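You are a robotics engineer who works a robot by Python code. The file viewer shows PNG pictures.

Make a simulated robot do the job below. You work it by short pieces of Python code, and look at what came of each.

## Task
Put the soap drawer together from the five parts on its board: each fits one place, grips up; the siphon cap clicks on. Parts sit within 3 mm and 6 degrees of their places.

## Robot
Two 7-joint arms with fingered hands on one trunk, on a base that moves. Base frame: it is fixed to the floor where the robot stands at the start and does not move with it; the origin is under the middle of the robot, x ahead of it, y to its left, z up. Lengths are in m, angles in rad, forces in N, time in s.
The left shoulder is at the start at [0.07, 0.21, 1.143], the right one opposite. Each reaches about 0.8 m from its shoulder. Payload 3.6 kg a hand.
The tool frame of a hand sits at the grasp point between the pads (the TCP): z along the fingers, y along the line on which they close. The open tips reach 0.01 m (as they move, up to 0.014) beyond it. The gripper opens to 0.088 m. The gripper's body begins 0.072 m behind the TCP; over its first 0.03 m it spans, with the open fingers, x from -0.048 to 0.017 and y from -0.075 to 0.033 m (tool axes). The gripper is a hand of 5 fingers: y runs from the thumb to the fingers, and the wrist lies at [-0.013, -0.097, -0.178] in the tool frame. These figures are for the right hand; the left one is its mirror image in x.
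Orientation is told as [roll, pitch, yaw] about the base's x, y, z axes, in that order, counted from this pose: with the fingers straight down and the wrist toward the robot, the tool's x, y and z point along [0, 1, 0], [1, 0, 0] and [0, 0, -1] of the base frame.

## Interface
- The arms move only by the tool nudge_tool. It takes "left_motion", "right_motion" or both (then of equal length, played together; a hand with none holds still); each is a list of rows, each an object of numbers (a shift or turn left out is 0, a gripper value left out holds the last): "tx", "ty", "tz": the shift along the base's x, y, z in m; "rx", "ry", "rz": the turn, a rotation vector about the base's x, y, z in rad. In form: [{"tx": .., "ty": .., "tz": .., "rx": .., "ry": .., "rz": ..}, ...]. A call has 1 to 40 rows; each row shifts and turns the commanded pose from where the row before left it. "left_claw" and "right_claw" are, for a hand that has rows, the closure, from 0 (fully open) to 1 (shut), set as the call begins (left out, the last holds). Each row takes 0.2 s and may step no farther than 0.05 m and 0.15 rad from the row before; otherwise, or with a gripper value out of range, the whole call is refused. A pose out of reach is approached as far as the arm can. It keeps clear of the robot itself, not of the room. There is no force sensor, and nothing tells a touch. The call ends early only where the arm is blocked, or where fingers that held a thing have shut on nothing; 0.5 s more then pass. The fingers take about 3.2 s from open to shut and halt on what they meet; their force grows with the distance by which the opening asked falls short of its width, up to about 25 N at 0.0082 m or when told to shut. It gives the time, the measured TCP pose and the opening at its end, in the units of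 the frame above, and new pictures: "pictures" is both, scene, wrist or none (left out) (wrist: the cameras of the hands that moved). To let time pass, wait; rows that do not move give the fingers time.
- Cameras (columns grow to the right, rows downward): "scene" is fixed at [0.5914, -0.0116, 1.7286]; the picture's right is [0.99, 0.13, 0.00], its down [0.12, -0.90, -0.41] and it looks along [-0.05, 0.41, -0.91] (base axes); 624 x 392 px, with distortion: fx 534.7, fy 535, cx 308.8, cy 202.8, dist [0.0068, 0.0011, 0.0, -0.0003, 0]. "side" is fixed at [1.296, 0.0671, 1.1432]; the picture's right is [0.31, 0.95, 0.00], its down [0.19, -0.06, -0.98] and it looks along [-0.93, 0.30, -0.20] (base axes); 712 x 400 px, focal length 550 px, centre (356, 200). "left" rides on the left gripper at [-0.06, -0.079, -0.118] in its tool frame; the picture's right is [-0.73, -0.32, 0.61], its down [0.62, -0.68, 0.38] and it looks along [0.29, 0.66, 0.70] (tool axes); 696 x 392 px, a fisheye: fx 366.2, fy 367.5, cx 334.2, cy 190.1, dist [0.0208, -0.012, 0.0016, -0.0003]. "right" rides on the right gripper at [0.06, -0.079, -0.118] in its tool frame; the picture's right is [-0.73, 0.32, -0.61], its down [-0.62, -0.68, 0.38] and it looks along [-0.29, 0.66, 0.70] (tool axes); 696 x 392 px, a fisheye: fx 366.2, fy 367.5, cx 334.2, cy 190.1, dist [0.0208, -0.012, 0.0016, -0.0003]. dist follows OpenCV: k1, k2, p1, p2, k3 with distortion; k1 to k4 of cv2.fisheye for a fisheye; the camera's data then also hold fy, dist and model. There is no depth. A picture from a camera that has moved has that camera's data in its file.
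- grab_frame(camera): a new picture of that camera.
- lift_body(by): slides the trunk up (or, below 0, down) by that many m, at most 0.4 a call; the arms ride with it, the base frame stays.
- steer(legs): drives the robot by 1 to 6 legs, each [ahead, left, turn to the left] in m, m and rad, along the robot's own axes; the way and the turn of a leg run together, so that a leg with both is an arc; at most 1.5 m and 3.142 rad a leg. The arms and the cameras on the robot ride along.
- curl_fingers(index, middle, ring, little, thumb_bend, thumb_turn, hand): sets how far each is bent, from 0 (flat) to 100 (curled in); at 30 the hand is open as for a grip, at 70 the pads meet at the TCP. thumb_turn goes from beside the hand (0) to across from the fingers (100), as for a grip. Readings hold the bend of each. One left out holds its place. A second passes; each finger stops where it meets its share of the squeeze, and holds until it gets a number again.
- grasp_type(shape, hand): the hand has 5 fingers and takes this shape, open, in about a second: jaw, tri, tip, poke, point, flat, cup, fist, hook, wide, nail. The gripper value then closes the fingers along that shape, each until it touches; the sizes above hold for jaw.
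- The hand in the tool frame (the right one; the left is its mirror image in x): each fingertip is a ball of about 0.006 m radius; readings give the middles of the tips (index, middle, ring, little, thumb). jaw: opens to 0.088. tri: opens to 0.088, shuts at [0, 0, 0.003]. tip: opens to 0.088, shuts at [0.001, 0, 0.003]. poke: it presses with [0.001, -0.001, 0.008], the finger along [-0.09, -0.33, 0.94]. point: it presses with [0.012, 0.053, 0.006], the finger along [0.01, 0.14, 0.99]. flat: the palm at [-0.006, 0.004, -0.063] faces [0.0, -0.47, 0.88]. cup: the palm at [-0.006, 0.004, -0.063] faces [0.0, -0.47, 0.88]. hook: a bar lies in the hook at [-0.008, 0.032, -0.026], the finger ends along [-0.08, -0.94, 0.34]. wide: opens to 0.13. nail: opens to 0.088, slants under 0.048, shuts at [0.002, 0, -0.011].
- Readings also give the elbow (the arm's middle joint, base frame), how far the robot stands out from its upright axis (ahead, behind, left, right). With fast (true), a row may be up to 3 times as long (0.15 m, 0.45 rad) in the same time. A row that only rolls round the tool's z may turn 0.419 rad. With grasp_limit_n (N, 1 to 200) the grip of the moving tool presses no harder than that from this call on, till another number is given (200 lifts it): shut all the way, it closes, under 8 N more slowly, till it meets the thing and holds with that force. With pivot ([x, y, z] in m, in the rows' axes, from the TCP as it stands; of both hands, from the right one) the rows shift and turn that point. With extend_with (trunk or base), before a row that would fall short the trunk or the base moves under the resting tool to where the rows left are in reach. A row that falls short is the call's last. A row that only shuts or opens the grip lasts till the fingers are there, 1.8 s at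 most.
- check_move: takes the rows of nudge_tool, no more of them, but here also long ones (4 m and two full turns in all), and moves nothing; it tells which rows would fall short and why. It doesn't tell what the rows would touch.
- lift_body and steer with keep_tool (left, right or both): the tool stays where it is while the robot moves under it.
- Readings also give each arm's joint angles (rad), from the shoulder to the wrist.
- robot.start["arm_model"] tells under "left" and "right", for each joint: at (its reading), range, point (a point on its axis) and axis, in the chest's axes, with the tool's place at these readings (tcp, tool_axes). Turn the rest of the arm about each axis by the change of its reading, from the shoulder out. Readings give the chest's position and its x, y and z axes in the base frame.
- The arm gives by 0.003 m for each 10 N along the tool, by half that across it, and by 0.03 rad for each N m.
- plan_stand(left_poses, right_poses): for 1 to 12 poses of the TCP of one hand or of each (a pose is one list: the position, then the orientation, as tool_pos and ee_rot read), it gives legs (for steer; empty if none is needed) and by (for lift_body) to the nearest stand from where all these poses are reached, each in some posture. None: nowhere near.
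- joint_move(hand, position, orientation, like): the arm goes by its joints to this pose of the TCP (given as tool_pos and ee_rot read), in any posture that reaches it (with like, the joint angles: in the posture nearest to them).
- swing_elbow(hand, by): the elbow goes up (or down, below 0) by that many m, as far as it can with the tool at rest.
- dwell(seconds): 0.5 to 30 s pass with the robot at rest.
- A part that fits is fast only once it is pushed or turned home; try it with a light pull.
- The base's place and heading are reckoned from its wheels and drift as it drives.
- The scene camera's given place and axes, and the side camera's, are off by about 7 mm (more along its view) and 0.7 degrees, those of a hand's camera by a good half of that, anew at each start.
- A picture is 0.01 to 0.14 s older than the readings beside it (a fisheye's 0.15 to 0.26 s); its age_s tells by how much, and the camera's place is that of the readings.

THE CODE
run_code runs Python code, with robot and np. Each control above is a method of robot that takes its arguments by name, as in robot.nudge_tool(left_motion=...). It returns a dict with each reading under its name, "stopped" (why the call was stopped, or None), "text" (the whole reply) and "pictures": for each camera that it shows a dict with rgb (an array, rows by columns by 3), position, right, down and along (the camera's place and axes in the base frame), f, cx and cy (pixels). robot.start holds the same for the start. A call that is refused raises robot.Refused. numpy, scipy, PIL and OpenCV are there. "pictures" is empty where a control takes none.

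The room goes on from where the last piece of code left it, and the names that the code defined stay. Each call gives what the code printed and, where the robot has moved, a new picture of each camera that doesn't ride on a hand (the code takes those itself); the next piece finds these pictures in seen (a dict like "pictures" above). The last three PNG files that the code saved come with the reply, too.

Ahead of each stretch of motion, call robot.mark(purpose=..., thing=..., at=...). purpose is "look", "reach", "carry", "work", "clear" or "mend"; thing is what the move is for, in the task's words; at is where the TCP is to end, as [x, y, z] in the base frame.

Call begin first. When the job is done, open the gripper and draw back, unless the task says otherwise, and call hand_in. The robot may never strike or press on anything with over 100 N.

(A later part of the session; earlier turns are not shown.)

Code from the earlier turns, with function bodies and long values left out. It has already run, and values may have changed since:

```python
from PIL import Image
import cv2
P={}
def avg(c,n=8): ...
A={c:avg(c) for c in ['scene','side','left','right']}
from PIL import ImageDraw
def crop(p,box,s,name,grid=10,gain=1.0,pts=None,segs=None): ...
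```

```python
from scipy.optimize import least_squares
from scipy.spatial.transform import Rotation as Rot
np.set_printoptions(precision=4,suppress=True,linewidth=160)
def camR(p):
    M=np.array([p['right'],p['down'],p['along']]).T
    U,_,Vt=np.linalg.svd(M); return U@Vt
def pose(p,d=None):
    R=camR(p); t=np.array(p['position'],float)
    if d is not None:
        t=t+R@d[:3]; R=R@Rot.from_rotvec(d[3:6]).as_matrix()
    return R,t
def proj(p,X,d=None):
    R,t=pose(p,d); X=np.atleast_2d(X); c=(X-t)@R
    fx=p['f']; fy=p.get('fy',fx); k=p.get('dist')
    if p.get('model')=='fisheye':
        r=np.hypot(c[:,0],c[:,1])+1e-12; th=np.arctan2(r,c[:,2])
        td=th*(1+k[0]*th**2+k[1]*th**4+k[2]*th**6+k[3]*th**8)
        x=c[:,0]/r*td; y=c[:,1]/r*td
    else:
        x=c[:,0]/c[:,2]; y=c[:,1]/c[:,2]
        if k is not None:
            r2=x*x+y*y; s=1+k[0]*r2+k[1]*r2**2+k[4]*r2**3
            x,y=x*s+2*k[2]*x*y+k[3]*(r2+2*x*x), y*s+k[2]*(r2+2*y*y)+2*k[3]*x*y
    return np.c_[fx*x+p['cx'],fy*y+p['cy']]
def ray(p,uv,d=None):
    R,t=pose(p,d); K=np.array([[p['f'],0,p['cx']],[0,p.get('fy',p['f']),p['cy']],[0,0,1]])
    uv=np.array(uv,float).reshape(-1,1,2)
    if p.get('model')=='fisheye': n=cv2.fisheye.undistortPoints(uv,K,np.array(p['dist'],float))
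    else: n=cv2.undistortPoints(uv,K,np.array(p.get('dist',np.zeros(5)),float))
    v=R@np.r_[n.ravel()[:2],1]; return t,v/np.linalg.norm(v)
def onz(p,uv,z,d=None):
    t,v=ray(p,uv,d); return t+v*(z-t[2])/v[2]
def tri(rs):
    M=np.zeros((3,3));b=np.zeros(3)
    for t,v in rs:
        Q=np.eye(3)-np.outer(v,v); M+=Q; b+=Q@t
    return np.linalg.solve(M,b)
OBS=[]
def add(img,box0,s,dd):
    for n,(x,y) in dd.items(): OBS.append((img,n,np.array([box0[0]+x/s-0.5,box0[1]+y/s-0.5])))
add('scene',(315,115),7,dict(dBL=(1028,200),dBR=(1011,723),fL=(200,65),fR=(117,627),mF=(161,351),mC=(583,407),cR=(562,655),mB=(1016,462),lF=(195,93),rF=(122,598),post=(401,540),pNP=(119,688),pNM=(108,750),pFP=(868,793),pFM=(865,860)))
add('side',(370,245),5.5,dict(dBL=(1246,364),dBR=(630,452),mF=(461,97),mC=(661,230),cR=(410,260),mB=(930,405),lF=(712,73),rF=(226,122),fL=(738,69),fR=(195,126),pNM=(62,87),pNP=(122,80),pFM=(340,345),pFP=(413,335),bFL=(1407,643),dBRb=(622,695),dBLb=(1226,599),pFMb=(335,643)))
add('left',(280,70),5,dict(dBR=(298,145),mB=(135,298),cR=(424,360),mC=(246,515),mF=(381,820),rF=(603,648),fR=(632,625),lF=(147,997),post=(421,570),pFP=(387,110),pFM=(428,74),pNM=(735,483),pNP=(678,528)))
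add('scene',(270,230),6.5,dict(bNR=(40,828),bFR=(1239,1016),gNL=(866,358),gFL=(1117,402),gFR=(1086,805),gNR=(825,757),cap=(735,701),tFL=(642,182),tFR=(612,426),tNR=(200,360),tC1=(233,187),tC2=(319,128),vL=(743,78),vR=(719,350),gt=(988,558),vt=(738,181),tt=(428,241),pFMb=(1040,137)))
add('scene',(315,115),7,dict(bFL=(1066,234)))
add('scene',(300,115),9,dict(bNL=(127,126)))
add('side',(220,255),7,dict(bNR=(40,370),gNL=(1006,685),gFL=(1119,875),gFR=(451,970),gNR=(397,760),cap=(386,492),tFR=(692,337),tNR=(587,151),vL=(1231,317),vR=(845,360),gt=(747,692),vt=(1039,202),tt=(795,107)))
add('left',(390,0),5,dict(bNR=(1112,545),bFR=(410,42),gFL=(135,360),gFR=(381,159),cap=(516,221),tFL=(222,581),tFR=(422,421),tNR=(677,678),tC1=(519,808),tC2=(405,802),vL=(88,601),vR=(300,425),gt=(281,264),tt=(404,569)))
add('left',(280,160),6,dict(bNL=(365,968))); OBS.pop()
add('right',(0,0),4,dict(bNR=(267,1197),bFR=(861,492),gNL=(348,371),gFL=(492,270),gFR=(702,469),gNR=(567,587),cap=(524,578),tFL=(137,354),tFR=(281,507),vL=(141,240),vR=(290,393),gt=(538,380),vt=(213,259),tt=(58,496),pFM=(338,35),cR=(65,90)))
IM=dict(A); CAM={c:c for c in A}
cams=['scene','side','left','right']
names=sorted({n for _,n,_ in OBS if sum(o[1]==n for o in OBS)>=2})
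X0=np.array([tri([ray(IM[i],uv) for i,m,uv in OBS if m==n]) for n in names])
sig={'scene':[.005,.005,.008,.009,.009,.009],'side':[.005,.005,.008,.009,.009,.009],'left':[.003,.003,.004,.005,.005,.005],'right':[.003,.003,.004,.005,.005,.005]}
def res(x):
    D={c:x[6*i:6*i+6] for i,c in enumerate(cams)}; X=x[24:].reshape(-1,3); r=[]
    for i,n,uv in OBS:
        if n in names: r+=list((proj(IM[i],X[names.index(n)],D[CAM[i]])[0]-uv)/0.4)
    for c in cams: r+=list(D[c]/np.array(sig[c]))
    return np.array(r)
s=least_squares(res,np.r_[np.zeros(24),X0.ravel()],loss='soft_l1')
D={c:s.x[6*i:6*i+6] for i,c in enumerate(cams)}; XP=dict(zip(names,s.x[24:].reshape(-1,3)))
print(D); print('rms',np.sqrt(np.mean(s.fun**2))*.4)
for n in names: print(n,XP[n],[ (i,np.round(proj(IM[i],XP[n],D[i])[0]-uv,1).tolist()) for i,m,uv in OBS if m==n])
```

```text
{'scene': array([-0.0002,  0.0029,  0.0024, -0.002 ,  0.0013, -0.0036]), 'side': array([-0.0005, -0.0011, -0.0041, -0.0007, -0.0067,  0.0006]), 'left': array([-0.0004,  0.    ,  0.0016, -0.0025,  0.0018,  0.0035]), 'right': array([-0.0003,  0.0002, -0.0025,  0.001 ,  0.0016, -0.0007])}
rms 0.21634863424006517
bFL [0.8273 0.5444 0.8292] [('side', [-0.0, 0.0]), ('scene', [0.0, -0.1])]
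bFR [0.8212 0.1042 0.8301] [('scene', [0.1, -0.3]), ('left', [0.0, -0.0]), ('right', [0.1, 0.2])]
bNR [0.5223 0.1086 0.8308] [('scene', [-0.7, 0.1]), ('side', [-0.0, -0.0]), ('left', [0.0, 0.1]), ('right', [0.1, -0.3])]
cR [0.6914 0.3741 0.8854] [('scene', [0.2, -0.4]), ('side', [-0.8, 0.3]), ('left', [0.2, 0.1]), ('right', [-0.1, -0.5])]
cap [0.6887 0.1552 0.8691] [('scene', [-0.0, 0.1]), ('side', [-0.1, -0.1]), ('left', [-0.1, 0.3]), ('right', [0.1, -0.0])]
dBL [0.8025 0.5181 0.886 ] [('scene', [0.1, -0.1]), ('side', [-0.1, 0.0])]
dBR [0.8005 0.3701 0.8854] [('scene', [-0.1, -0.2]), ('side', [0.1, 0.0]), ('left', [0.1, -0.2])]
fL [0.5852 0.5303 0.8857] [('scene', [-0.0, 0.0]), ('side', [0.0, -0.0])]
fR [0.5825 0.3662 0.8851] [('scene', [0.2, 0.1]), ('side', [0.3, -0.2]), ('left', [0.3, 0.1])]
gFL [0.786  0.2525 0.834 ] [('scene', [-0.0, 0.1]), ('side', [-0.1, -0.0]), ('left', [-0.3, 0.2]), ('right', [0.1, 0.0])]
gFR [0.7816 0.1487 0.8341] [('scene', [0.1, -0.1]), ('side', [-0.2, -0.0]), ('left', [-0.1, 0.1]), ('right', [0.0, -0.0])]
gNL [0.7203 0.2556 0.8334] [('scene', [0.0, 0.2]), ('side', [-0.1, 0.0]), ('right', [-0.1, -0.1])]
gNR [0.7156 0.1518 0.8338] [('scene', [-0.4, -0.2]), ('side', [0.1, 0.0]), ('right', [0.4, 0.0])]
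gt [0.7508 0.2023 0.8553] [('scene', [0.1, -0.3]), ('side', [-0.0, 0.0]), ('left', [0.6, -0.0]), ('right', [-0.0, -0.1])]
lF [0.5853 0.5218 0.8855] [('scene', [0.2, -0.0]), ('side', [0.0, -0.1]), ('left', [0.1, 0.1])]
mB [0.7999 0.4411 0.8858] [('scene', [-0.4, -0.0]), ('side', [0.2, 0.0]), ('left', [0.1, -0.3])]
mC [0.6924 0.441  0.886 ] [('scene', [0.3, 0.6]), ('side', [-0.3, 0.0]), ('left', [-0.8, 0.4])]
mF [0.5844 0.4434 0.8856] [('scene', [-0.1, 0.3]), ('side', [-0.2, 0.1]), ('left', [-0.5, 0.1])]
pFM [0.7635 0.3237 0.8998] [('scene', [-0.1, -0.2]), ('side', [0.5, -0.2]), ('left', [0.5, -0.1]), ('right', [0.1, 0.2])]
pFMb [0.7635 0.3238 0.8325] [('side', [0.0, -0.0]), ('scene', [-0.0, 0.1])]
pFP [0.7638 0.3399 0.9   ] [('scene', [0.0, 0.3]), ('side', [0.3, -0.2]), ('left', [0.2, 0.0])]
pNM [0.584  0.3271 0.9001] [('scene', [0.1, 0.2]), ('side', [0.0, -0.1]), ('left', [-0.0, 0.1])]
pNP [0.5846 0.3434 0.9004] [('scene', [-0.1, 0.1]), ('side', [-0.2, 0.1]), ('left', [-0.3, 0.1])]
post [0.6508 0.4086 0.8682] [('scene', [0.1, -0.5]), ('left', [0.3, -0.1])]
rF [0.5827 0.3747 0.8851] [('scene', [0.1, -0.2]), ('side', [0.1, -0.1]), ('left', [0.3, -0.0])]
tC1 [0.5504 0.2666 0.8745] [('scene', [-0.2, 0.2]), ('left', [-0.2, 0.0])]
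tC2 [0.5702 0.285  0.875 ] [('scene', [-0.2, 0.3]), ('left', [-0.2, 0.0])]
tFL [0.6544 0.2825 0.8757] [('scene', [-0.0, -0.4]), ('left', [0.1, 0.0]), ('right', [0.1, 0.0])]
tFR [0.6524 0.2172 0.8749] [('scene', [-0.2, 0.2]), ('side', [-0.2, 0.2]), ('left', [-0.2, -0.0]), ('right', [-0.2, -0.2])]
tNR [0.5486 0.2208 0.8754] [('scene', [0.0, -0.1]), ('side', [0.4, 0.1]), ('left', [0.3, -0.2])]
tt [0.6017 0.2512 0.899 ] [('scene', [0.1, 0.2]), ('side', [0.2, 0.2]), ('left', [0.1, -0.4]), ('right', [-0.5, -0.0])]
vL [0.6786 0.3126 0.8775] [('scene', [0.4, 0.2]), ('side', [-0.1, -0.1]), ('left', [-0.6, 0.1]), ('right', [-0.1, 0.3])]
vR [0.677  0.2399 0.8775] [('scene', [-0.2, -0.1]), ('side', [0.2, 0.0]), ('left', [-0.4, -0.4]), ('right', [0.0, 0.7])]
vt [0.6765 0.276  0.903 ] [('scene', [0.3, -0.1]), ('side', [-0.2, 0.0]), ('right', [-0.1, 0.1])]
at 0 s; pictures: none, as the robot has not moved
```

```python
for z in (0.2,0.3,0.4): print('base front',z,onz(A['scene'],(186,358),z,D['scene']),onz(A['scene'],(100,319),z,D['scene']))
print('table edge',onz(A['scene'],(323,2),0.82,D['scene']),onz(A['scene'],(253,388),0.82,D['scene']),onz(A['right'],(115,368),0.82,D['right']))
AM=robot.start['arm_model']
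def fk(h,q,full=False):
    m=AM[h]; R=np.eye(3); t=np.zeros(3); pts=[]
    for i in range(7):
        a=np.array(m['axis'][i]); a/=np.linalg.norm(a); p=np.array(m['point'][i]); pts.append(R@p+t)
        Ri=Rot.from_rotvec(a*(q[i]-m['at'][i])).as_matrix()
        t=R@(p-Ri@p)+t; R=R@Ri
    out=(R@np.array(m['tcp'])+t, R@np.array(m['tool_axes']).T)
    return out+(pts,) if full else out
R0=np.array([[0,1,0],[1,0,0],[0,0,-1.]]).T
def Rtool(rpy): return Rot.from_euler('xyz',rpy).as_matrix()@R0
def rpy_of(R): return Rot.from_matrix(R@R0.T).as_euler('xyz')
pi=np.pi
poses={'capP':[0.689,0.155,0.862,0,0,0],'capD':[0.651,0.409,0.866,0,0,0],'grP':[0.751,0.202,0.846,0,0,0],'grD+':[0.638,0.408,0.89,0,0,pi/2],'grD-':[0.638,0.408,0.89,0,0,-pi/2],
'tubP180':[0.602,0.251,0.889,0,0,pi],'tubD0':[0.746,0.406,0.89,0,0,0],'tubP0':[0.602,0.251,0.889,0,0,0],'tubD180':[0.746,0.406,0.89,0,0,pi],
'dvP':[0.677,0.276,0.893,0,0,0],'dvD':[0.712,0.48,0.895,0,0,0],'paP':[0.674,0.334,0.89,0,0,pi/2],'paD':[0.574,0.448,0.89,0,0,0]}
for k,v in poses.items():
    print(k,'L:',robot.plan_stand(left_poses=[v])['text'].replace('\n',' '),'| R:',robot.plan_stand(right_poses=[v])['text'].replace('\n',' '))
for g in ('grD+','grD-'):
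    L=[poses[k] for k in ['capP','capD','grP',g,'tubP180','tubD0','dvP','dvD','paP','paD']]
    print(robot.plan_stand(left_poses=L)['text'],robot.plan_stand(right_poses=L)['text'])
```

```text
base front 0.2 [0.2303 0.1595 0.2   ] [-0.036   0.2327  0.2   ]
base front 0.3 [0.254  0.1482 0.3   ] [0.0051 0.2166 0.3   ]
base front 0.4 [0.2776 0.1369 0.4   ] [0.0463 0.2005 0.4   ]
table edge [0.5065 0.885  0.82  ] [0.4941 0.0578 0.82  ] [0.4936 0.0287 0.82  ]
capP L: legs: [[0.075, 0.0, 0.0]] by: 0.0 | R: legs: [[0.15, 0.075, 0.0]] by: 0.0
capD L: legs: [[0.075, 0.0, 0.0]] by: 0.0 | R: legs: [[0.15, 0.3, 0.0]] by: 0.0
grP L: legs: [[0.15, 0.0, 0.0]] by: 0.0 | R: legs: [[0.15, 0.225, 0.0]] by: 0.0
grD+ L: legs: [[0.15, 0.0, 0.0]] by: 0.0 | R: legs: [[0.15, 0.225, 0.0], [0.0, 0.0, 0.262]] by: 0.0
grD- L: legs: [[0.15, 0.15, 0.0]] by: 0.0 | R: legs: [[0.225, 0.45, 0.0]] by: 0.0
tubP180 L: legs: [[0.15, 0.075, 0.0]] by: 0.0 | R: legs: [[0.15, 0.15, 0.0], [0.0, 0.0, 0.524]] by: 0.0
tubD0 L: legs: [[0.15, 0.075, 0.0]] by: 0.0 | R: legs: [[0.225, 0.375, 0.0]] by: 0.0
tubP0 L: legs: [] by: 0.0 | R: legs: [[0.075, 0.15, 0.0]] by: 0.0
tubD180 L: legs: [[0.225, 0.375, 0.0], [0.0, 0.0, -0.524]] by: 0.0 | R: legs: [[0.225, 0.45, 0.0], [0.0, 0.0, 0.524]] by: 0.0
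dvP L: legs: [[0.075, 0.0, 0.0]] by: 0.0 | R: legs: [[0.15, 0.225, 0.0]] by: 0.0
dvD L: legs: [[0.15, 0.075, 0.0]] by: 0.0 | R: legs: [[0.225, 0.375, 0.0]] by: 0.0
paP L: legs: [[0.15, 0.0, 0.0]] by: 0.0 | R: legs: [[0.15, 0.225, 0.0], [0.0, 0.0, 0.262]] by: 0.0
paD L: legs: [] by: 0.0 | R: legs: [[0.15, 0.3, 0.0]] by: 0.0
legs: [[0.15, 0.075, 0.0]]
by: 0.0 legs: [[0.225, 0.375, 0.0]]
by: 0.0
legs: [[0.15, 0.075, 0.0]]
by: 0.0 legs: [[0.225, 0.45, 0.0]]
by: 0.0
at 0 s; pictures: scene, side
```

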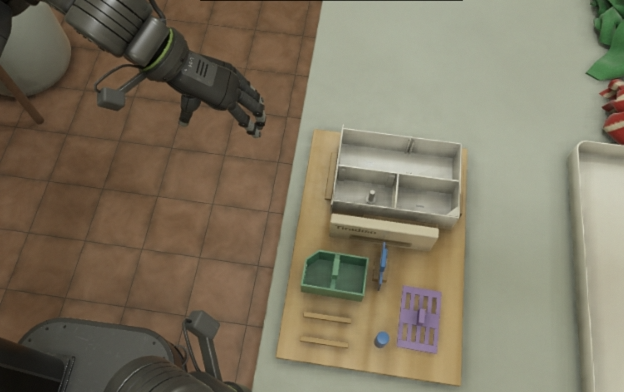

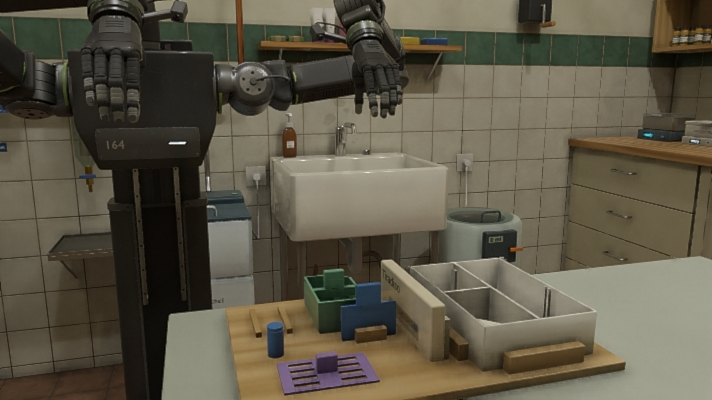

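```python
lo=np.array(AM['left']['range'])[:,0]; hi=np.array(AM['left']['range'])[:,1]
_ax=[np.array(a)/np.linalg.norm(a) for a in AM['left']['axis']]; _pt=[np.array(a) for a in AM['left']['point']]; _at=np.array(AM['left']['at'])
_K=[np.array([[0,-a[2],a[1]],[a[2],0,-a[0]],[-a[1],a[0],0]]) for a in _ax]
_TA=np.array(AM['left']['tool_axes']).T; U,_,Vt=np.linalg.svd(_TA); _TA=U@Vt
def fkJ(q):
    R=np.eye(3); t=np.zeros(3); ps=[]; axs=[]
    for i in range(7):
        ps.append(R@_pt[i]+t); axs.append(R@_ax[i]); d=q[i]-_at[i]
        Ri=np.eye(3)+np.sin(d)*_K[i]+(1-np.cos(d))*_K[i]@_K[i]
        t=R@(_pt[i]-Ri@_pt[i])+t; R=R@Ri
    p=R@np.array(AM['left']['tcp'])+t; ps=np.array(ps); axs=np.array(axs)
    return p,R@_TA,np.vstack([np.cross(axs,p-ps).T,axs.T]),ps
def ik(p,R,q0,it=60):
    q=np.array(q0,float)
    for k in range(it):
        pp,RR,J,ps=fkJ(q); e=np.r_[p-pp,0.3*cv2.Rodrigues(R@RR.T)[0].ravel()]; J=J.copy(); J[3:]*=0.3
        Ji=J.T@np.linalg.inv(J@J.T+1e-5*np.eye(6))
        g=np.exp(-(q-lo)/0.25)-np.exp(-(hi-q)/0.25)
        dq=Ji@e+((np.eye(7)-Ji@J)@g*0.3 if k<it-5 else 0)
        q=np.clip(q+dq*min(1,0.3/(np.abs(dq).max()+1e-9)),lo,hi)
    pp,RR,J,ps=fkJ(q); err=np.linalg.norm(np.r_[p-pp,0.3*cv2.Rodrigues(R@RR.T)[0].ravel()])
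    return q,err,np.min(np.r_[q-lo,hi-q]),ps[3]
def follow(seq,ch,q,n=6,it=15):
    out=[]
    for a,b in zip(seq[:-1],seq[1:]):
        w=9
        for s in np.linspace(0,1,n+1)[1:]:
            v=np.array(a)*(1-s)+np.array(b)*s; v[2]+=0.09*(s<1)
            q,err,m,el=ik(v[:3]-ch,Rtool(v[3:]),q,it); w=min(w,m if err<0.002 else -err)
        out.append((w,q.copy(),el+ch))
    return out
st=[0.42+.18,0.36,1.02,0,0,0]
for sgn in (-1,1):
  for bx in (0.15,0.19):
    for by in (0,0.08,0.16):
      for bz in (0,0.1,0.2):
        tp=list(poses['tubP180']); tp[5]=sgn*pi
        seq=[st]+[poses[k] for k in ['capP','capD','grP','grD-' if sgn<0 else 'grD+']]+[tp]+[poses[k] for k in ['tubD0','dvP','dvD','paP','paD']]
        o=follow(seq,np.array([bx,by,1.143+bz]),_at)
        print(sgn,bx,by,bz,np.round([w for w,_,_ in o],2))
```

```text
-1 0.15 0 0 [-0.01  0.17 -0.05 -0.01 -0.08 -0.07  0.23  0.21 -0.01  0.07]
-1 0.15 0 0.1 [-0.15 -0.03 -0.19 -0.12 -0.13 -0.08 -0.03 -0.09 -0.39  0.07]
-1 0.15 0 0.2 [ 0.27  0.41  0.6   0.09 -0.01 -0.01  0.65  0.67  0.08  0.08]
-1 0.15 0.08 0 [-0.11 -0.   -0.12  0.03 -0.09 -0.09 -0.02  0.24 -0.05 -0.01]
-1 0.15 0.08 0.1 [-0.22 -0.07 -0.24 -0.08 -0.17 -0.06 -0.06 -0.04 -0.15 -0.01]
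-1 0.15 0.08 0.2 [-0.35 -0.21 -0.37 -0.23 -0.28 -0.25 -0.22 -0.23 -0.27 -0.13]
-1 0.15 0.16 0 [-0.21 -0.09 -0.21 -0.05 -0.16 -0.18 -0.24 -0.21 -0.36 -0.07]
-1 0.15 0.16 0.1 [-0.3  -0.16 -0.31 -0.14 -0.23 -0.12 -0.14 -0.04 -0.21 -0.08]
-1 0.15 0.16 0.2 [-0.42 -0.27 -0.42 -0.25 -0.32 -0.25 -0.27 -0.21 -0.31 -0.18]
-1 0.19 0 0 [ 0.02  0.22 -0.01  0.14 -0.04 -0.04  0.3   0.41  0.    0.11]
-1 0.19 0 0.1 [-0.13  0.04 -0.15 -0.06 -0.09 -0.02 -0.    0.   -0.4   0.12]
-1 0.19 0 0.2 [0.22 0.34 0.54 0.23 0.03 0.05 0.6  0.6  0.02 0.04]
-1 0.19 0.08 0 [-0.09  0.03 -0.09  0.11 -0.04 -0.08 -0.16 -0.15 -0.31 -0.  ]
-1 0.19 0.08 0.1 [-0.21 -0.04 -0.21 -0.03 -0.14 -0.02 -0.04  0.02 -0.12 -0.  ]
-1 0.19 0.08 0.2 [0.11 0.28 0.44 0.44 0.09 0.13 0.42 0.44 0.02 0.03]
-1 0.19 0.16 0 [-0.19 -0.07 -0.18 -0.02 -0.12 -0.02 -0.01  0.13 -0.11 -0.06]
-1 0.19 0.16 0.1 [-0.29 -0.15 -0.28 -0.11 -0.2  -0.07 -0.12 -0.   -0.18 -0.06]
-1 0.19 0.16 0.2 [-0.41 -0.26 -0.4  -0.23 -0.3  -0.22 -0.26 -0.18 -0.28 -0.16]
1 0.15 0 0 [-0.01  0.17 -0.05  0.1  -0.12 -0.1   0.23  0.21 -0.01  0.07]
1 0.15 0 0.1 [-0.15 -0.03 -0.19 -0.04 -0.13 -0.08 -0.03 -0.09 -0.39  0.07]
1 0.15 0 0.2 [ 0.27  0.41  0.6   0.08 -0.15 -0.06  0.55  0.67  0.08  0.08]
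1 0.15 0.08 0 [-0.11 -0.   -0.12 -0.02 -0.16 -0.14  0.12  0.24 -0.05 -0.01]
1 0.15 0.08 0.1 [-0.22 -0.07 -0.24 -0.1  -0.17 -0.12 -0.06 -0.04 -0.15 -0.01]
1 0.15 0.08 0.2 [-0.35 -0.21 -0.37 -0.22 -0.26 -0.24 -0.22 -0.23 -0.27 -0.13]
1 0.15 0.16 0 [-0.21 -0.09 -0.21 -0.11 -0.21 -0.19 -0.02  0.08 -0.13 -0.07]
1 0.15 0.16 0.1 [-0.3  -0.16 -0.31 -0.18 -0.22 -0.17 -0.14 -0.04 -0.21 -0.08]
1 0.15 0.16 0.2 [-0.42 -0.27 -0.42 -0.29 -0.3  -0.25 -0.27 -0.21 -0.31 -0.18]
1 0.19 0 0 [ 0.02  0.22 -0.01  0.14 -0.12 -0.08  0.3   0.41  0.    0.11]
1 0.19 0 0.1 [-0.13  0.04 -0.15 -0.01 -0.11 -0.07 -0.    0.   -0.4   0.12]
1 0.19 0 0.2 [ 0.22  0.34  0.54  0.03 -0.22 -0.11  0.61  0.6   0.03  0.04]
1 0.19 0.08 0 [-0.09  0.03 -0.09  0.   -0.16 -0.12  0.17  0.3  -0.03 -0.  ]
1 0.19 0.08 0.1 [-0.21 -0.04 -0.21 -0.07 -0.16 -0.12 -0.04  0.02 -0.12 -0.  ]
1 0.19 0.08 0.2 [ 0.11  0.28  0.44  0.03 -0.27 -0.15  0.44  0.45  0.03  0.03]
1 0.19 0.16 0 [-0.19 -0.07 -0.18 -0.08 -0.21 -0.17 -0.01  0.13 -0.11 -0.06]
1 0.19 0.16 0.1 [-0.29 -0.15 -0.28 -0.16 -0.21 -0.17 -0.12 -0.   -0.18 -0.06]
1 0.19 0.16 0.2 [-0.41 -0.26 -0.4  -0.27 -0.28 -0.22 -0.26 -0.18 -0.28 -0.16]
at 0 s; pictures: none, as the robot has not moved
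```

```python
def ik(p,R,q0,it=40,wm=0.004):
    q=np.clip(np.array(q0,float),lo+1e-3,hi-1e-3)
    for k in range(it):
        pp,RR,J,ps=fkJ(q); e=np.r_[p-pp,0.3*cv2.Rodrigues(R@RR.T)[0].ravel()]; J=J.copy(); J[3:]*=0.3
        a=np.exp(-(q-lo)/0.3); b=np.exp(-(hi-q)/0.3)
        H=J.T@J+np.diag(wm**2*(a+b)/0.09+2e-4); g=J.T@e+wm**2*(a-b)/0.3
        free=np.ones(7,bool)
        for _ in range(3):
            dq=np.zeros(7); dq[free]=np.linalg.solve(H[np.ix_(free,free)],g[free])
            bad=free&(((q<=lo+1e-6)&(dq<0))|((q>=hi-1e-6)&(dq>0)))
            if not bad.any(): break
            free&=~bad
        q=np.clip(q+dq*min(1,0.3/(np.abs(dq).max()+1e-9)),lo,hi)
    pp,RR,J,ps=fkJ(q); err=np.linalg.norm(np.r_[p-pp,0.3*cv2.Rodrigues(R@RR.T)[0].ravel()])
    return q,err,np.min(np.r_[q-lo,hi-q]),ps[3]
sgn=-1
for bx in (0.15,0.19):
    for by in (0.04,0.1,0.16):
      for bz in (0,0.07,0.14,0.2):
        tp=list(poses['tubP180']); tp[5]=sgn*pi
        st=[0.42+bx,0.36+by,1.108+bz,0,0,0]
        seq=[st]+[poses[k] for k in ['capP','capD','grP','grD-']]+[tp]+[poses[k] for k in ['tubD0','dvP','dvD','paP','paD']]
        o=follow(seq,np.array([bx,by,1.143+bz]),_at)
        print(sgn,bx,by,bz,np.round([w for w,_,_ in o],2))
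```

```text
-1 0.15 0.04 0 [-0.03  0.07 -0.04  0.01 -0.03 -0.02  0.18  0.25 -0.01  0.  ]
-1 0.15 0.04 0.07 [-0.07  0.01 -0.09 -0.03 -0.06 -0.01  0.    0.04 -0.04  0.  ]
-1 0.15 0.04 0.14 [-0.12 -0.04 -0.14 -0.07 -0.1  -0.06 -0.04 -0.04 -0.09 -0.  ]
-1 0.15 0.04 0.2 [-0.17 -0.09 -0.19 -0.13 -0.15 -0.11 -0.1  -0.1  -0.23 -0.19]
-1 0.15 0.1 0 [-0.07  0.   -0.07  0.   -0.06 -0.02  0.07  0.2  -0.04 -0.01]
-1 0.15 0.1 0.07 [-0.11 -0.03 -0.12 -0.02 -0.09 -0.03 -0.09 -0.08 -0.25 -0.01]
-1 0.15 0.1 0.14 [-0.16 -0.07 -0.17 -0.06 -0.13 -0.06 -0.07 -0.03 -0.11 -0.03]
-1 0.15 0.1 0.2 [-0.21 -0.11 -0.22 -0.11 -0.17 -0.11 -0.13 -0.09 -0.26 -0.22]
-1 0.15 0.16 0 [-0.11 -0.04 -0.11 -0.02 -0.09 -0.03 -0.01  0.07 -0.08 -0.05]
-1 0.15 0.16 0.07 [-0.15 -0.07 -0.15 -0.05 -0.12 -0.05 -0.05  0.02 -0.1  -0.04]
-1 0.15 0.16 0.14 [-0.2  -0.11 -0.2  -0.09 -0.16 -0.08 -0.1  -0.04 -0.14 -0.06]
-1 0.15 0.16 0.2 [-0.24 -0.15 -0.24 -0.14 -0.19 -0.12 -0.14 -0.09 -0.18 -0.1 ]
-1 0.19 0.04 0 [-0.02  0.11 -0.02  0.16 -0.01 -0.01  0.24  0.37  0.    0.04]
-1 0.19 0.04 0.07 [-0.06  0.05 -0.07  0.03 -0.04  0.04  0.04  0.16 -0.03  0.04]
-1 0.19 0.04 0.14 [-0.11 -0.03 -0.12 -0.05 -0.09 -0.04 -0.03 -0.02 -0.07  0.02]
-1 0.19 0.04 0.2 [-0.16 -0.08 -0.17 -0.1  -0.13 -0.09 -0.09 -0.08 -0.22 -0.18]
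-1 0.19 0.1 0 [-0.06  0.   -0.06  0.06 -0.04  0.    0.12  0.26 -0.03 -0.01]
-1 0.19 0.1 0.07 [-0.1  -0.02 -0.1   0.   -0.07  0.   -0.    0.13 -0.05 -0.  ]
-1 0.19 0.1 0.14 [-0.15 -0.06 -0.15 -0.05 -0.11 -0.04 -0.06 -0.02 -0.1  -0.02]
-1 0.19 0.1 0.2 [-0.19 -0.1  -0.2  -0.1  -0.26 -0.15 -0.11 -0.07 -0.14 -0.05]
-1 0.19 0.16 0 [-0.1  -0.03 -0.09 -0.01 -0.07 -0.01  0.    0.11 -0.07 -0.04]
-1 0.19 0.16 0.07 [-0.14 -0.06 -0.14 -0.04 -0.1  -0.03 -0.04  0.06 -0.09 -0.04]
-1 0.19 0.16 0.14 [-0.19 -0.1  -0.18 -0.08 -0.14 -0.06 -0.09 -0.02 -0.13 -0.05]
-1 0.19 0.16 0.2 [-0.23 -0.14 -0.23 -0.12 -0.18 -0.11 -0.13 -0.08 -0.17 -0.09]
at 0 s; pictures: none, as the robot has not moved
```

```python
qn=np.array([0.8,0.5,-0.8,1.5,0.8,-0.5,0.5])
for bx in (0.15,0.19):
    for by in (0.04,0.1,0.16):
      for bz in (0,0.07,0.14,0.2):
        tp=list(poses['tubP180']); tp[5]=-pi
        ch=np.array([bx,by,1.143+bz])
        q0=ik(np.array(poses['capP'][:3])-ch,Rtool([0,0,0]),qn,80)
        seq=[poses[k] for k in ['capP','capD','grP','grD-']]+[tp]+[poses[k] for k in ['tubD0','dvP','dvD','paP','paD']]
        o=follow(seq,ch,q0[0])
        print(bx,by,bz,round(q0[2],2),np.round([w for w,_,_ in o],2),np.round(q0[0],2))
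```

```text
0.15 0.04 0 0.33 [ 0.31  0.36  0.12 -0.04 -0.05  0.32  0.32  0.    0.  ] [ 1.63  0.65 -1.98  1.89  0.79 -1.08  1.54]
0.15 0.04 0.07 0.34 [ 0.32  0.42  0.19 -0.01 -0.    0.39  0.4   0.01  0.  ] [ 1.34  0.65 -1.84  1.78  0.6  -1.08  1.51]
0.15 0.04 0.14 0.35 [0.3  0.47 0.23 0.   0.   0.46 0.48 0.04 0.03] [ 0.96  0.6  -1.52  1.62  0.39 -1.06  1.33]
0.15 0.04 0.2 0.43 [0.31 0.54 0.21 0.   0.   0.53 0.55 0.07 0.05] [ 0.67  0.5  -1.23  1.43  0.22 -0.98  1.14]
0.15 0.1 0 0.32 [ 0.32  0.33  0.22 -0.04 -0.01  0.31  0.31  0.    0.  ] [ 1.68  0.45 -2.04  1.82  0.85 -1.09  1.67]
0.15 0.1 0.07 0.31 [0.3  0.38 0.3  0.   0.   0.35 0.35 0.03 0.03] [ 1.42  0.45 -1.94  1.71  0.65 -1.1   1.64]
0.15 0.1 0.14 0.3 [0.25 0.42 0.35 0.   0.   0.38 0.4  0.04 0.04] [ 1.03  0.44 -1.62  1.54  0.4  -1.12  1.43]
0.15 0.1 0.2 0.37 [0.22 0.47 0.35 0.   0.03 0.43 0.45 0.06 0.05] [ 0.7   0.35 -1.27  1.35  0.18 -1.04  1.2 ]
0.15 0.16 0 0.31 [ 0.31  0.3   0.32 -0.02 -0.    0.32  0.31  0.01  0.04] [ 1.7   0.25 -2.06  1.7   0.92 -1.1   1.74]
0.15 0.16 0.07 0.3 [0.3  0.34 0.39 0.   0.   0.32 0.32 0.03 0.06] [ 1.46  0.25 -1.99  1.59  0.72 -1.12  1.72]
0.15 0.16 0.14 0.26 [0.22 0.37 0.45 0.   0.03 0.33 0.34 0.03 0.06] [ 1.06  0.27 -1.67  1.43  0.43 -1.16  1.49]
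0.15 0.16 0.2 0.34 [0.16 0.42 0.46 0.   0.06 0.36 0.36 0.04 0.05] [ 0.74  0.18 -1.33  1.22  0.16 -1.08  1.26]
0.19 0.04 0 0.28 [ 0.27  0.31  0.15 -0.02 -0.01  0.27  0.27 -0.   -0.01] [ 1.67  0.69 -2.04  2.05  0.74 -1.14  1.66]
0.19 0.04 0.07 0.27 [0.26 0.36 0.25 0.   0.   0.34 0.35 0.   0.  ] [ 1.36  0.69 -1.9   1.94  0.54 -1.14  1.62]
0.19 0.04 0.14 0.27 [0.23 0.41 0.31 0.   0.02 0.41 0.44 0.01 0.  ] [ 0.9   0.67 -1.52  1.78  0.32 -1.14  1.39]
0.19 0.04 0.2 0.36 [0.23 0.47 0.32 0.04 0.07 0.48 0.51 0.03 0.01] [ 0.54  0.54 -1.16  1.59  0.13 -1.06  1.15]
0.19 0.1 0 0.27 [ 0.27  0.27  0.26 -0.    0.    0.26  0.26  0.    0.  ] [ 1.73  0.46 -2.11  1.98  0.81 -1.14  1.82]
0.19 0.1 0.07 0.25 [0.25 0.32 0.36 0.   0.   0.29 0.3  0.02 0.  ] [ 1.47  0.47 -2.03  1.87  0.61 -1.16  1.79]
0.19 0.1 0.14 0.2 [0.17 0.35 0.43 0.03 0.08 0.32 0.34 0.03 0.  ] [ 0.97  0.5  -1.61  1.7   0.33 -1.21  1.49]
0.19 0.1 0.2 0.28 [0.12 0.39 0.45 0.08 0.12 0.37 0.39 0.03 0.  ] [ 0.54  0.37 -1.15  1.52  0.06 -1.13  1.15]
0.19 0.16 0 0.28 [0.24 0.24 0.36 0.   0.   0.27 0.27 0.04 0.  ] [ 1.76  0.24 -2.12  1.86  0.9  -1.14  1.9 ]
0.19 0.16 0.07 0.24 [0.26 0.28 0.45 0.   0.05 0.27 0.27 0.05 0.  ] [ 1.51  0.25 -2.07  1.75  0.7  -1.17  1.87]
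0.19 0.16 0.14 0.13 [0.14 0.3  0.48 0.06 0.12 0.27 0.27 0.04 0.  ] [ 0.93  0.32 -1.56  1.59  0.31 -1.28  1.48]
0.19 0.16 0.2 0.24 [0.03 0.33 0.52 0.07 0.16 0.28 0.29 0.04 0.  ] [ 0.55  0.2  -1.15  1.4  -0.   -1.18  1.17]
at 0 s; pictures: none, as the robot has not moved
```

```python
poses['paP']=[0.674,0.334,0.892,0,0,-pi/2]; poses['paD']=[0.574,0.448,0.896,0,0,-pi]; poses['tubP180'][5]=-pi-0.035
for bx in (0.17,0.20):
    for by in (0.08,0.13,0.18):
      for bz in (0.14,0.2,0.24):
        ch=np.array([bx,by,1.143+bz])
        q0=ik(np.array(poses['capP'][:3])-ch,Rtool([0,0,0]),qn,80)
        seq=[poses[k] for k in ['capP','capD','dvP','dvD','grP','grD-','paP','paD','tubP180','tubD0']]
        o=follow(seq,ch,q0[0])
        print(bx,by,bz,round(q0[2],2),np.round([w for w,_,_ in o],2),np.round(o[6][1],2),np.round(o[7][1],2))
crop(A['scene'],(150,30,290,150),8,'a.png',gain=2)
crop(A['side'],(310,0,430,130),7,'b.png',gain=2.5)
crop(A['side'],(50,0,190,130),7,'c.png',gain=2.5)
```

```text
0.17 0.08 0.14 0.27 [ 0.23  0.35  0.39  0.42  0.35  0.27 -0.01 -0.01  0.01] [ 1.6   0.82 -2.39  1.35  2.07 -1.41 -2.83] [ 1.49  0.41 -2.21  1.29  2.17 -1.4  -2.52]
0.17 0.08 0.2 0.34 [0.2  0.41 0.44 0.48 0.36 0.32 0.   0.   0.06] [ 1.34  0.78 -2.18  1.17  1.96 -1.41 -2.87] [ 1.32  0.35 -2.16  1.1   2.09 -1.38 -2.59]
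0.17 0.08 0.24 0.45 [0.26 0.45 0.48 0.53 0.35 0.35 0.   0.   0.07] [ 1.2   0.7  -2.1   1.    1.94 -1.4  -2.93] [ 1.19  0.29 -2.12  0.92  2.05 -1.39 -2.66]
0.17 0.13 0.14 0.23 [0.2  0.3  0.33 0.38 0.44 0.35 0.   0.   0.05] [ 1.56  0.77 -2.3   1.42  2.05 -1.41 -2.7 ] [ 1.47  0.3  -2.19  1.25  2.2  -1.39 -2.45]
0.17 0.13 0.2 0.3 [0.13 0.33 0.36 0.43 0.46 0.41 0.   0.   0.09] [ 1.35  0.71 -2.19  1.25  1.99 -1.38 -2.75] [ 1.3   0.24 -2.15  1.04  2.12 -1.39 -2.53]
0.17 0.13 0.24 0.42 [0.19 0.36 0.4  0.48 0.45 0.43 0.01 0.01 0.1 ] [ 1.22  0.65 -2.12  1.09  1.96 -1.37 -2.81] [ 1.18  0.17 -2.11  0.85  2.07 -1.4  -2.61]
0.17 0.18 0.14 0.19 [0.18 0.27 0.29 0.36 0.49 0.42 0.   0.   0.07] [ 1.54  0.69 -2.25  1.46  2.07 -1.39 -2.58] [ 1.44  0.18 -2.16  1.16  2.23 -1.4  -2.4 ]
0.17 0.18 0.2 0.28 [0.09 0.27 0.31 0.39 0.53 0.48 0.02 0.01 0.11] [ 1.36  0.63 -2.18  1.29  2.01 -1.36 -2.64] [ 1.27  0.11 -2.12  0.94  2.14 -1.41 -2.49]
0.17 0.18 0.24 0.41 [0.15 0.29 0.33 0.44 0.54 0.51 0.05 0.   0.12] [ 1.23  0.57 -2.13  1.14  1.98 -1.34 -2.7 ] [ 1.16  0.03 -2.13  0.73  2.13 -1.41 -2.59]
0.2 0.08 0.14 0.2 [ 0.16  0.31  0.35  0.37  0.41  0.3  -0.   -0.01  0.07] [ 1.59  0.92 -2.33  1.5   1.97 -1.41 -2.75] [ 1.5   0.48 -2.21  1.45  2.12 -1.34 -2.43]
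0.2 0.08 0.2 0.28 [0.13 0.36 0.4  0.42 0.43 0.37 0.   0.   0.11] [ 1.35  0.86 -2.19  1.33  1.91 -1.37 -2.8 ] [ 1.33  0.42 -2.17  1.28  2.05 -1.32 -2.49]
0.2 0.08 0.24 0.4 [0.2  0.4  0.44 0.47 0.43 0.4  0.01 0.01 0.14] [ 1.21  0.8  -2.11  1.18  1.89 -1.34 -2.85] [ 1.21  0.37 -2.13  1.12  2.01 -1.32 -2.55]
0.2 0.13 0.14 0.13 [0.12 0.24 0.28 0.33 0.49 0.38 0.   0.   0.11] [ 1.56  0.86 -2.27  1.57  1.98 -1.4  -2.62] [ 1.48  0.36 -2.18  1.41  2.15 -1.33 -2.36]
0.2 0.13 0.2 0.24 [0.03 0.27 0.31 0.37 0.53 0.45 0.01 0.01 0.15] [ 1.36  0.79 -2.19  1.4   1.93 -1.34 -2.67] [ 1.32  0.31 -2.15  1.23  2.08 -1.32 -2.43]
0.2 0.13 0.24 0.36 [0.12 0.3  0.34 0.41 0.53 0.49 0.05 0.04 0.17] [ 1.23  0.73 -2.13  1.26  1.91 -1.32 -2.72] [ 1.2   0.25 -2.12  1.07  2.03 -1.32 -2.49]
0.2 0.18 0.14 0.04 [0.14 0.22 0.24 0.31 0.44 0.46 0.   0.   0.14] [ 1.55  0.77 -2.25  1.61  2.01 -1.36 -2.5 ] [ 1.46  0.23 -2.15  1.33  2.19 -1.34 -2.31]
0.2 0.18 0.2 0.21 [0.04 0.21 0.25 0.33 0.48 0.53 0.06 0.05 0.18] [ 1.36  0.7  -2.19  1.44  1.95 -1.31 -2.56] [ 1.29  0.18 -2.13  1.14  2.11 -1.33 -2.38]
0.2 0.18 0.24 0.34 [0.08 0.22 0.26 0.37 0.52 0.56 0.09 0.07 0.19] [ 1.24  0.65 -2.14  1.3   1.92 -1.29 -2.61] [ 1.18  0.13 -2.1   0.97  2.06 -1.34 -2.45]
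at 0 s; pictures: a.png, b.png, c.png
```

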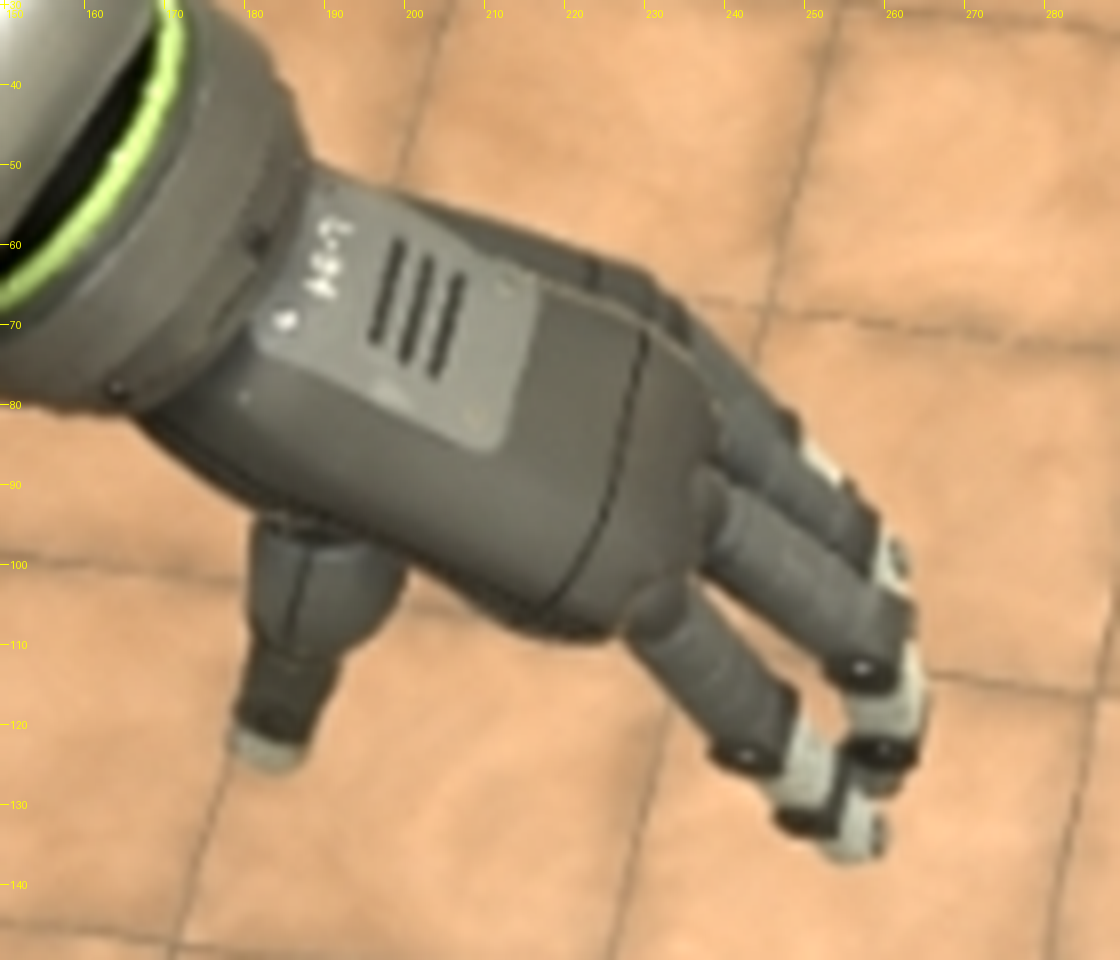

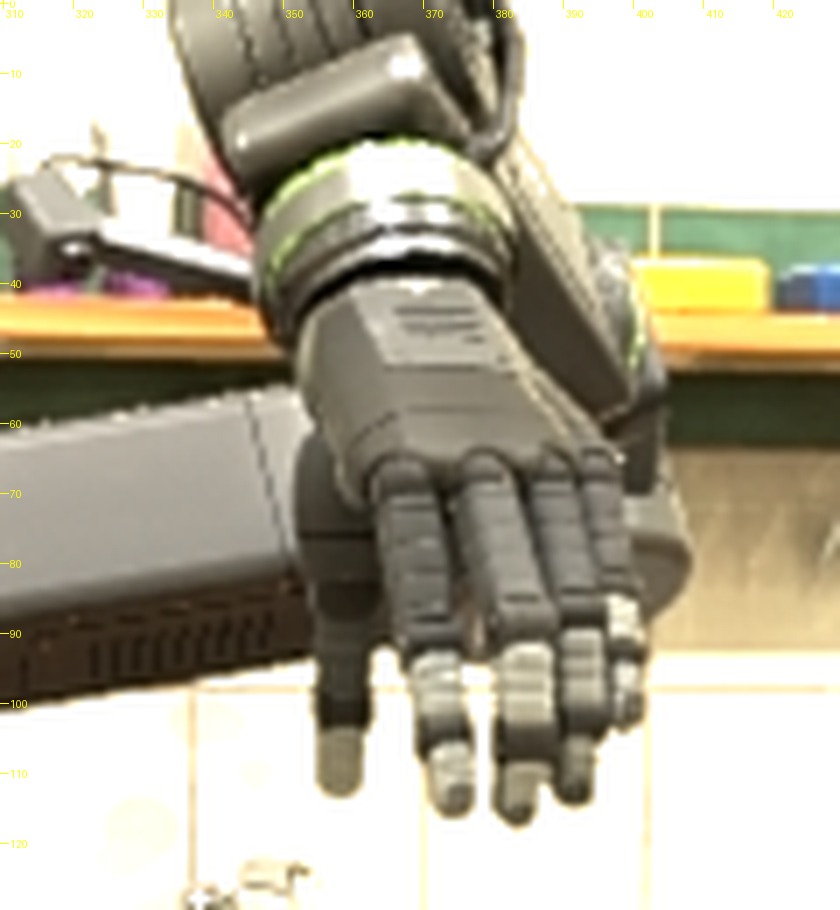

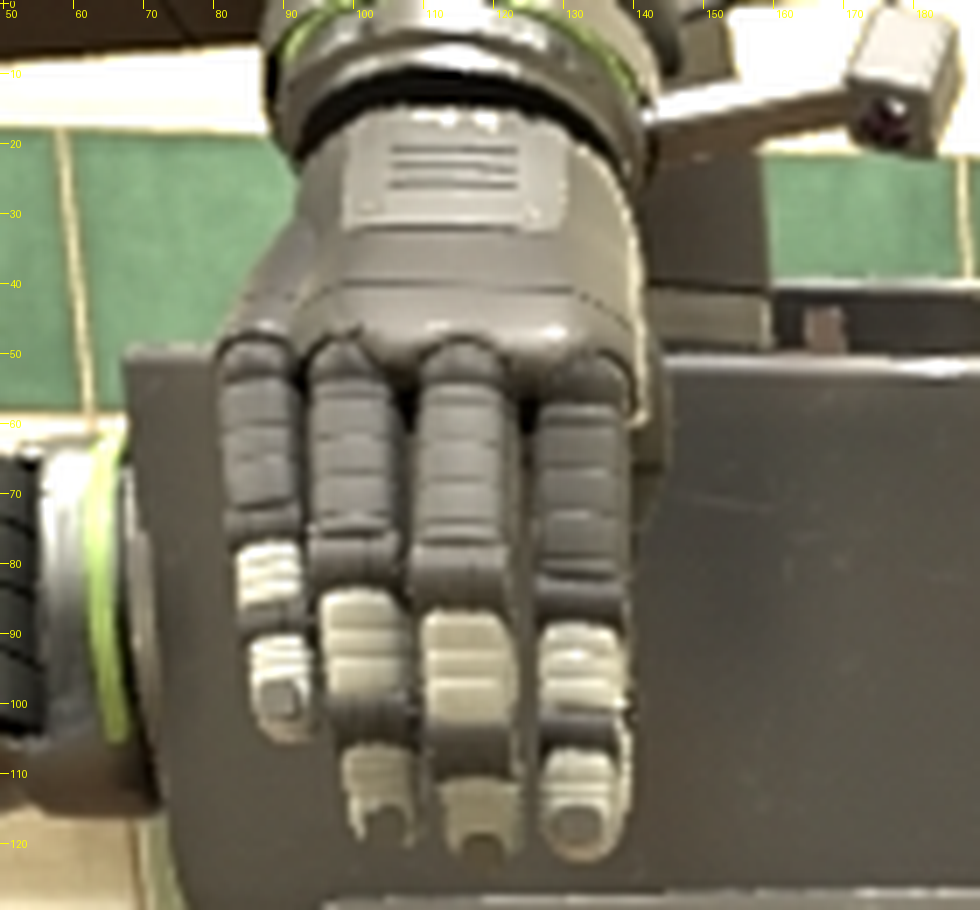

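```python
print(robot.check_move(right_motion=[dict(tx=-0.12,ty=-0.33,tz=-0.15)])['text'])
print(robot.check_move(right_motion=[dict(tx=-0.10,ty=-0.30,tz=-0.20)])['text'])
```

```text
every row is in reach
right fingertips at the last pose, as now bent (base frame): [[0.5, -0.319, 0.963], [0.501, -0.333, 0.962], [0.501, -0.347, 0.965], [0.499, -0.36, 0.981], [0.401, -0.324, 0.964]]
every row is in reach
right fingertips at the last pose, as now bent (base frame): [[0.52, -0.289, 0.913], [0.521, -0.303, 0.912], [0.521, -0.317, 0.915], [0.519, -0.33, 0.931], [0.421, -0.294, 0.914]]
at 0 s; pictures: scene, side
```

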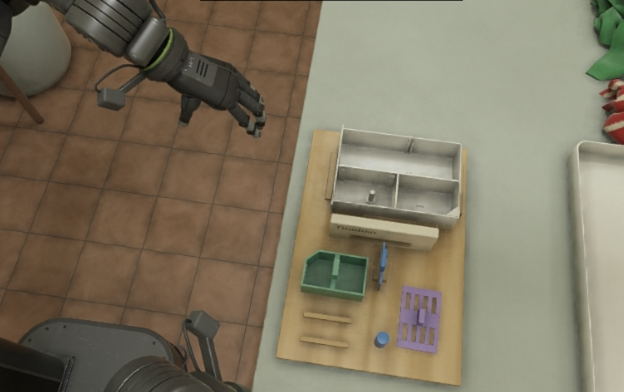

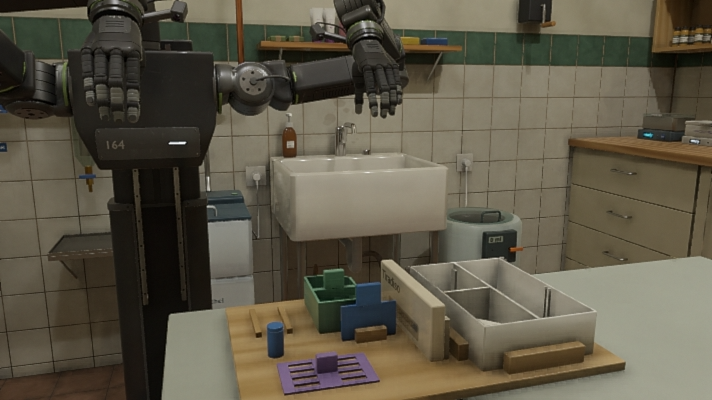

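```python
LOG=[]
def show(r,keys=('t','stopped','left_tool_pos','left_ee_rot','left_opening','left_joint angles','chest position')):
    global S
    S=r; LOG.append({k:v for k,v in r.items() if k!='pictures'})
    print({k:r.get(k) for k in keys})
robot.mark(purpose='clear',thing='right hand, out of the work area',at=[0.452,-0.323,0.964])
n=9
r=robot.nudge_tool(right_motion=[dict(tx=-0.12/n,ty=-0.33/n,tz=-0.15/n)]*n); show(r); print(r['right_tool_pos'])
robot.mark(purpose='reach',thing='board with the soap drawer',at=[0.62,0.52,1.345])
r=robot.lift_body(by=0.235-(r['chest position'][2]-1.143)); show(r)
r=robot.steer(legs=[[0.195,0.16,0.0]]); show(r); print(r['text'])
```

```text
{'t': 3.1, 'stopped': None, 'left_tool_pos': [0.4219, 0.3607, 1.1072], 'left_ee_rot': [-0.003, 0.002, 0.0], 'left_opening': 0.0877, 'left_joint angles': [0.311, 1.677, 0.147, 2.162, 1.552, -1.358, 0.62], 'chest position': [0.002, -0.0001, 1.1427]}
[0.4524, -0.324, 0.9672]
{'t': 6.8, 'stopped': None, 'left_tool_pos': [0.4206, 0.3603, 1.3422], 'left_ee_rot': [-0.001, 0.002, 0.0], 'left_opening': 0.0877, 'left_joint angles': [0.302, 1.677, 0.155, 2.162, 1.55, -1.356, 0.621], 'chest position': [0.0021, 0.0002, 1.3786]}
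{'t': 9.6, 'stopped': None, 'left_tool_pos': [0.6056, 0.5152, 1.3437], 'left_ee_rot': [-0.001, 0.002, -0.002], 'left_opening': 0.0877, 'left_joint angles': [0.304, 1.677, 0.155, 2.162, 1.55, -1.36, 0.62], 'chest position': [0.1872, 0.1549, 1.377]}
t: 9.6
left_tool_pos: [0.6056, 0.5152, 1.3437]
left_ee_rot: [-0.001, 0.002, -0.002]
left_opening: 0.0877
left_shape: jaw
left_bend: [30.0, 30.0, 30.0, 30.0, 30.0, 97.0]
left_fingertips: [[-0.0045, 0.0491, 0.0015], [0.0087, 0.0497, 0.0033], [0.023, 0.0503, 0.0], [0.036, 0.0475, -0.0158], [-0.0001, -0.0503, 0.0012]]
left_joint angles: [0.304, 1.677, 0.155, 2.162, 1.55, -1.36, 0.62]
left_elbow: [0.269, 0.6696, 1.4224]
right_tool_pos: [0.6361, -0.1693, 1.2027]
right_ee_rot: [0.0, 0.003, 0.001]
right_opening: 0.0877
right_shape: jaw
right_bend: [30.0, 30.0, 30.0, 30.0, 30.0, 97.0]
right_fingertips: [[0.0049, 0.0489, 0.0017], [-0.009, 0.0498, 0.0028], [-0.0233, 0.0504, 0.0004], [-0.0361, 0.0478, -0.0151], [0.0001, -0.0502, 0.0008]]
right_joint angles: [2.133, 1.491, -2.143, 2.251, 1.114, -1.082, 0.878]
right_elbow: [0.3059, -0.3578, 1.3933]
trunk travel left (down, up): [-0.914, 0.026]
robot x, y, heading: [0.1871, 0.1559, 0.0]
stands out: [0.515, 0.267, 0.584, 0.582]
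chest position: [0.1872, 0.1549, 1.377]
chest axes: [[1.0, -0.0009, -0.0012], [0.0009, 1.0, 0.0002], [0.0012, -0.0002, 1.0]]
at 10 s; pictures: scene, side
```

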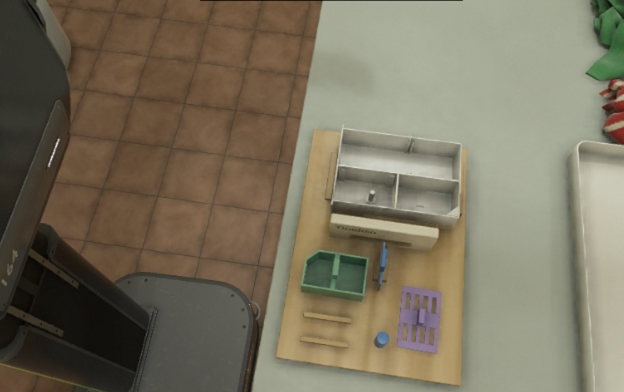

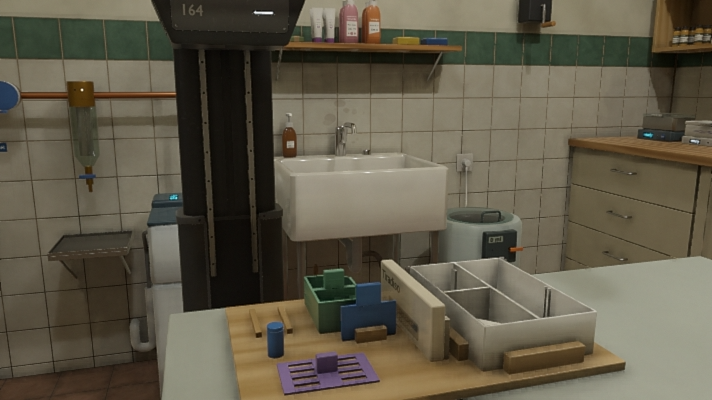

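```python
STATE={}
def snap(name,c='left',n=4):
    p=avg(c,n); IM[name]=p; CAM[name]=c; STATE[name]={k:v for k,v in S.items() if k!='pictures'}; return p
snap('L1')
robot.mark(purpose='reach',thing='siphon cap',at=[0.689,0.153,0.864])
r=robot.grasp_type(shape='tri',hand='left'); show(r); print(r['left_fingertips'],r['left_bend'])
ch=np.array(r['chest position'])
tgt=np.array([0.63,0.42,1.04])
q,err,m,el=ik(tgt-ch,Rtool([0,0,0]),[0.6,0.5,-1.0,1.5,0.3,-1.0,0.8],80); print(q,err,m,el)
for t in ([0.64,0.36,1.04],[0.66,0.36,1.04],[0.66,0.3,1.04],[0.68,0.4,1.04]):
    print(t,ik(np.array(t)-ch,Rtool([0,0,0]),[0.6,0.5,-1.0,1.5,0.3,-1.0,0.8],80))
snap('L2')
crop(IM['L2'],(0,0,696,392),2,'a.png',grid=50,gain=1.2)
```

```text
{'t': 10.4, 'stopped': None, 'left_tool_pos': [0.606, 0.5157, 1.3436], 'left_ee_rot': [-0.001, 0.002, 0.0], 'left_opening': 0.0863, 'left_joint angles': [0.305, 1.676, 0.155, 2.162, 1.55, -1.361, 0.621], 'chest position': [0.1879, 0.1556, 1.3778]}
[[-0.0066, 0.0487, 0.0021], [0.0074, 0.05, 0.0024], [0.0213, -0.0059, -0.0445], [0.0308, -0.0082, -0.0454], [-0.0001, -0.0503, 0.0012]] [31.0, 30.0, 93.0, 92.0, 30.0, 97.0]
[ 0.7828  1.2449 -1.2749  2.1802  0.4974 -1.0212  1.1936] 0.00013736542687421902 0.3331048951098232 [ 0.1612  0.4905 -0.0811]
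[0.64, 0.36, 1.04] (array([ 1.1115,  1.0692, -1.6309,  2.1736,  0.4619, -1.1332,  1.3959]), np.float64(0.00016871709154449492), np.float64(0.2805382576794826), array([ 0.2216,  0.4638, -0.0769]))
[0.66, 0.36, 1.04] (array([ 1.1509,  1.0348, -1.6455,  2.1027,  0.5015, -1.1018,  1.3716]), np.float64(0.00014435956913492955), np.float64(0.31190382934858496), array([ 0.2323,  0.4577, -0.0747]))
[0.66, 0.3, 1.04] (array([ 1.367 ,  0.8264, -1.8994,  2.0874,  0.5091, -1.1701,  1.6052]), np.float64(0.00016617324365123684), np.float64(0.24360122288086816), array([ 0.2887,  0.4158, -0.0539]))
[0.68, 0.4, 1.04] (array([ 1.0371,  1.1017, -1.48  ,  2.0159,  0.5693, -1.0118,  1.199 ]), np.float64(0.00010678573605657736), np.float64(0.40195956444558356), array([ 0.2103,  0.4693, -0.0801]))
at 10 s; pictures: scene, side, a.png
```

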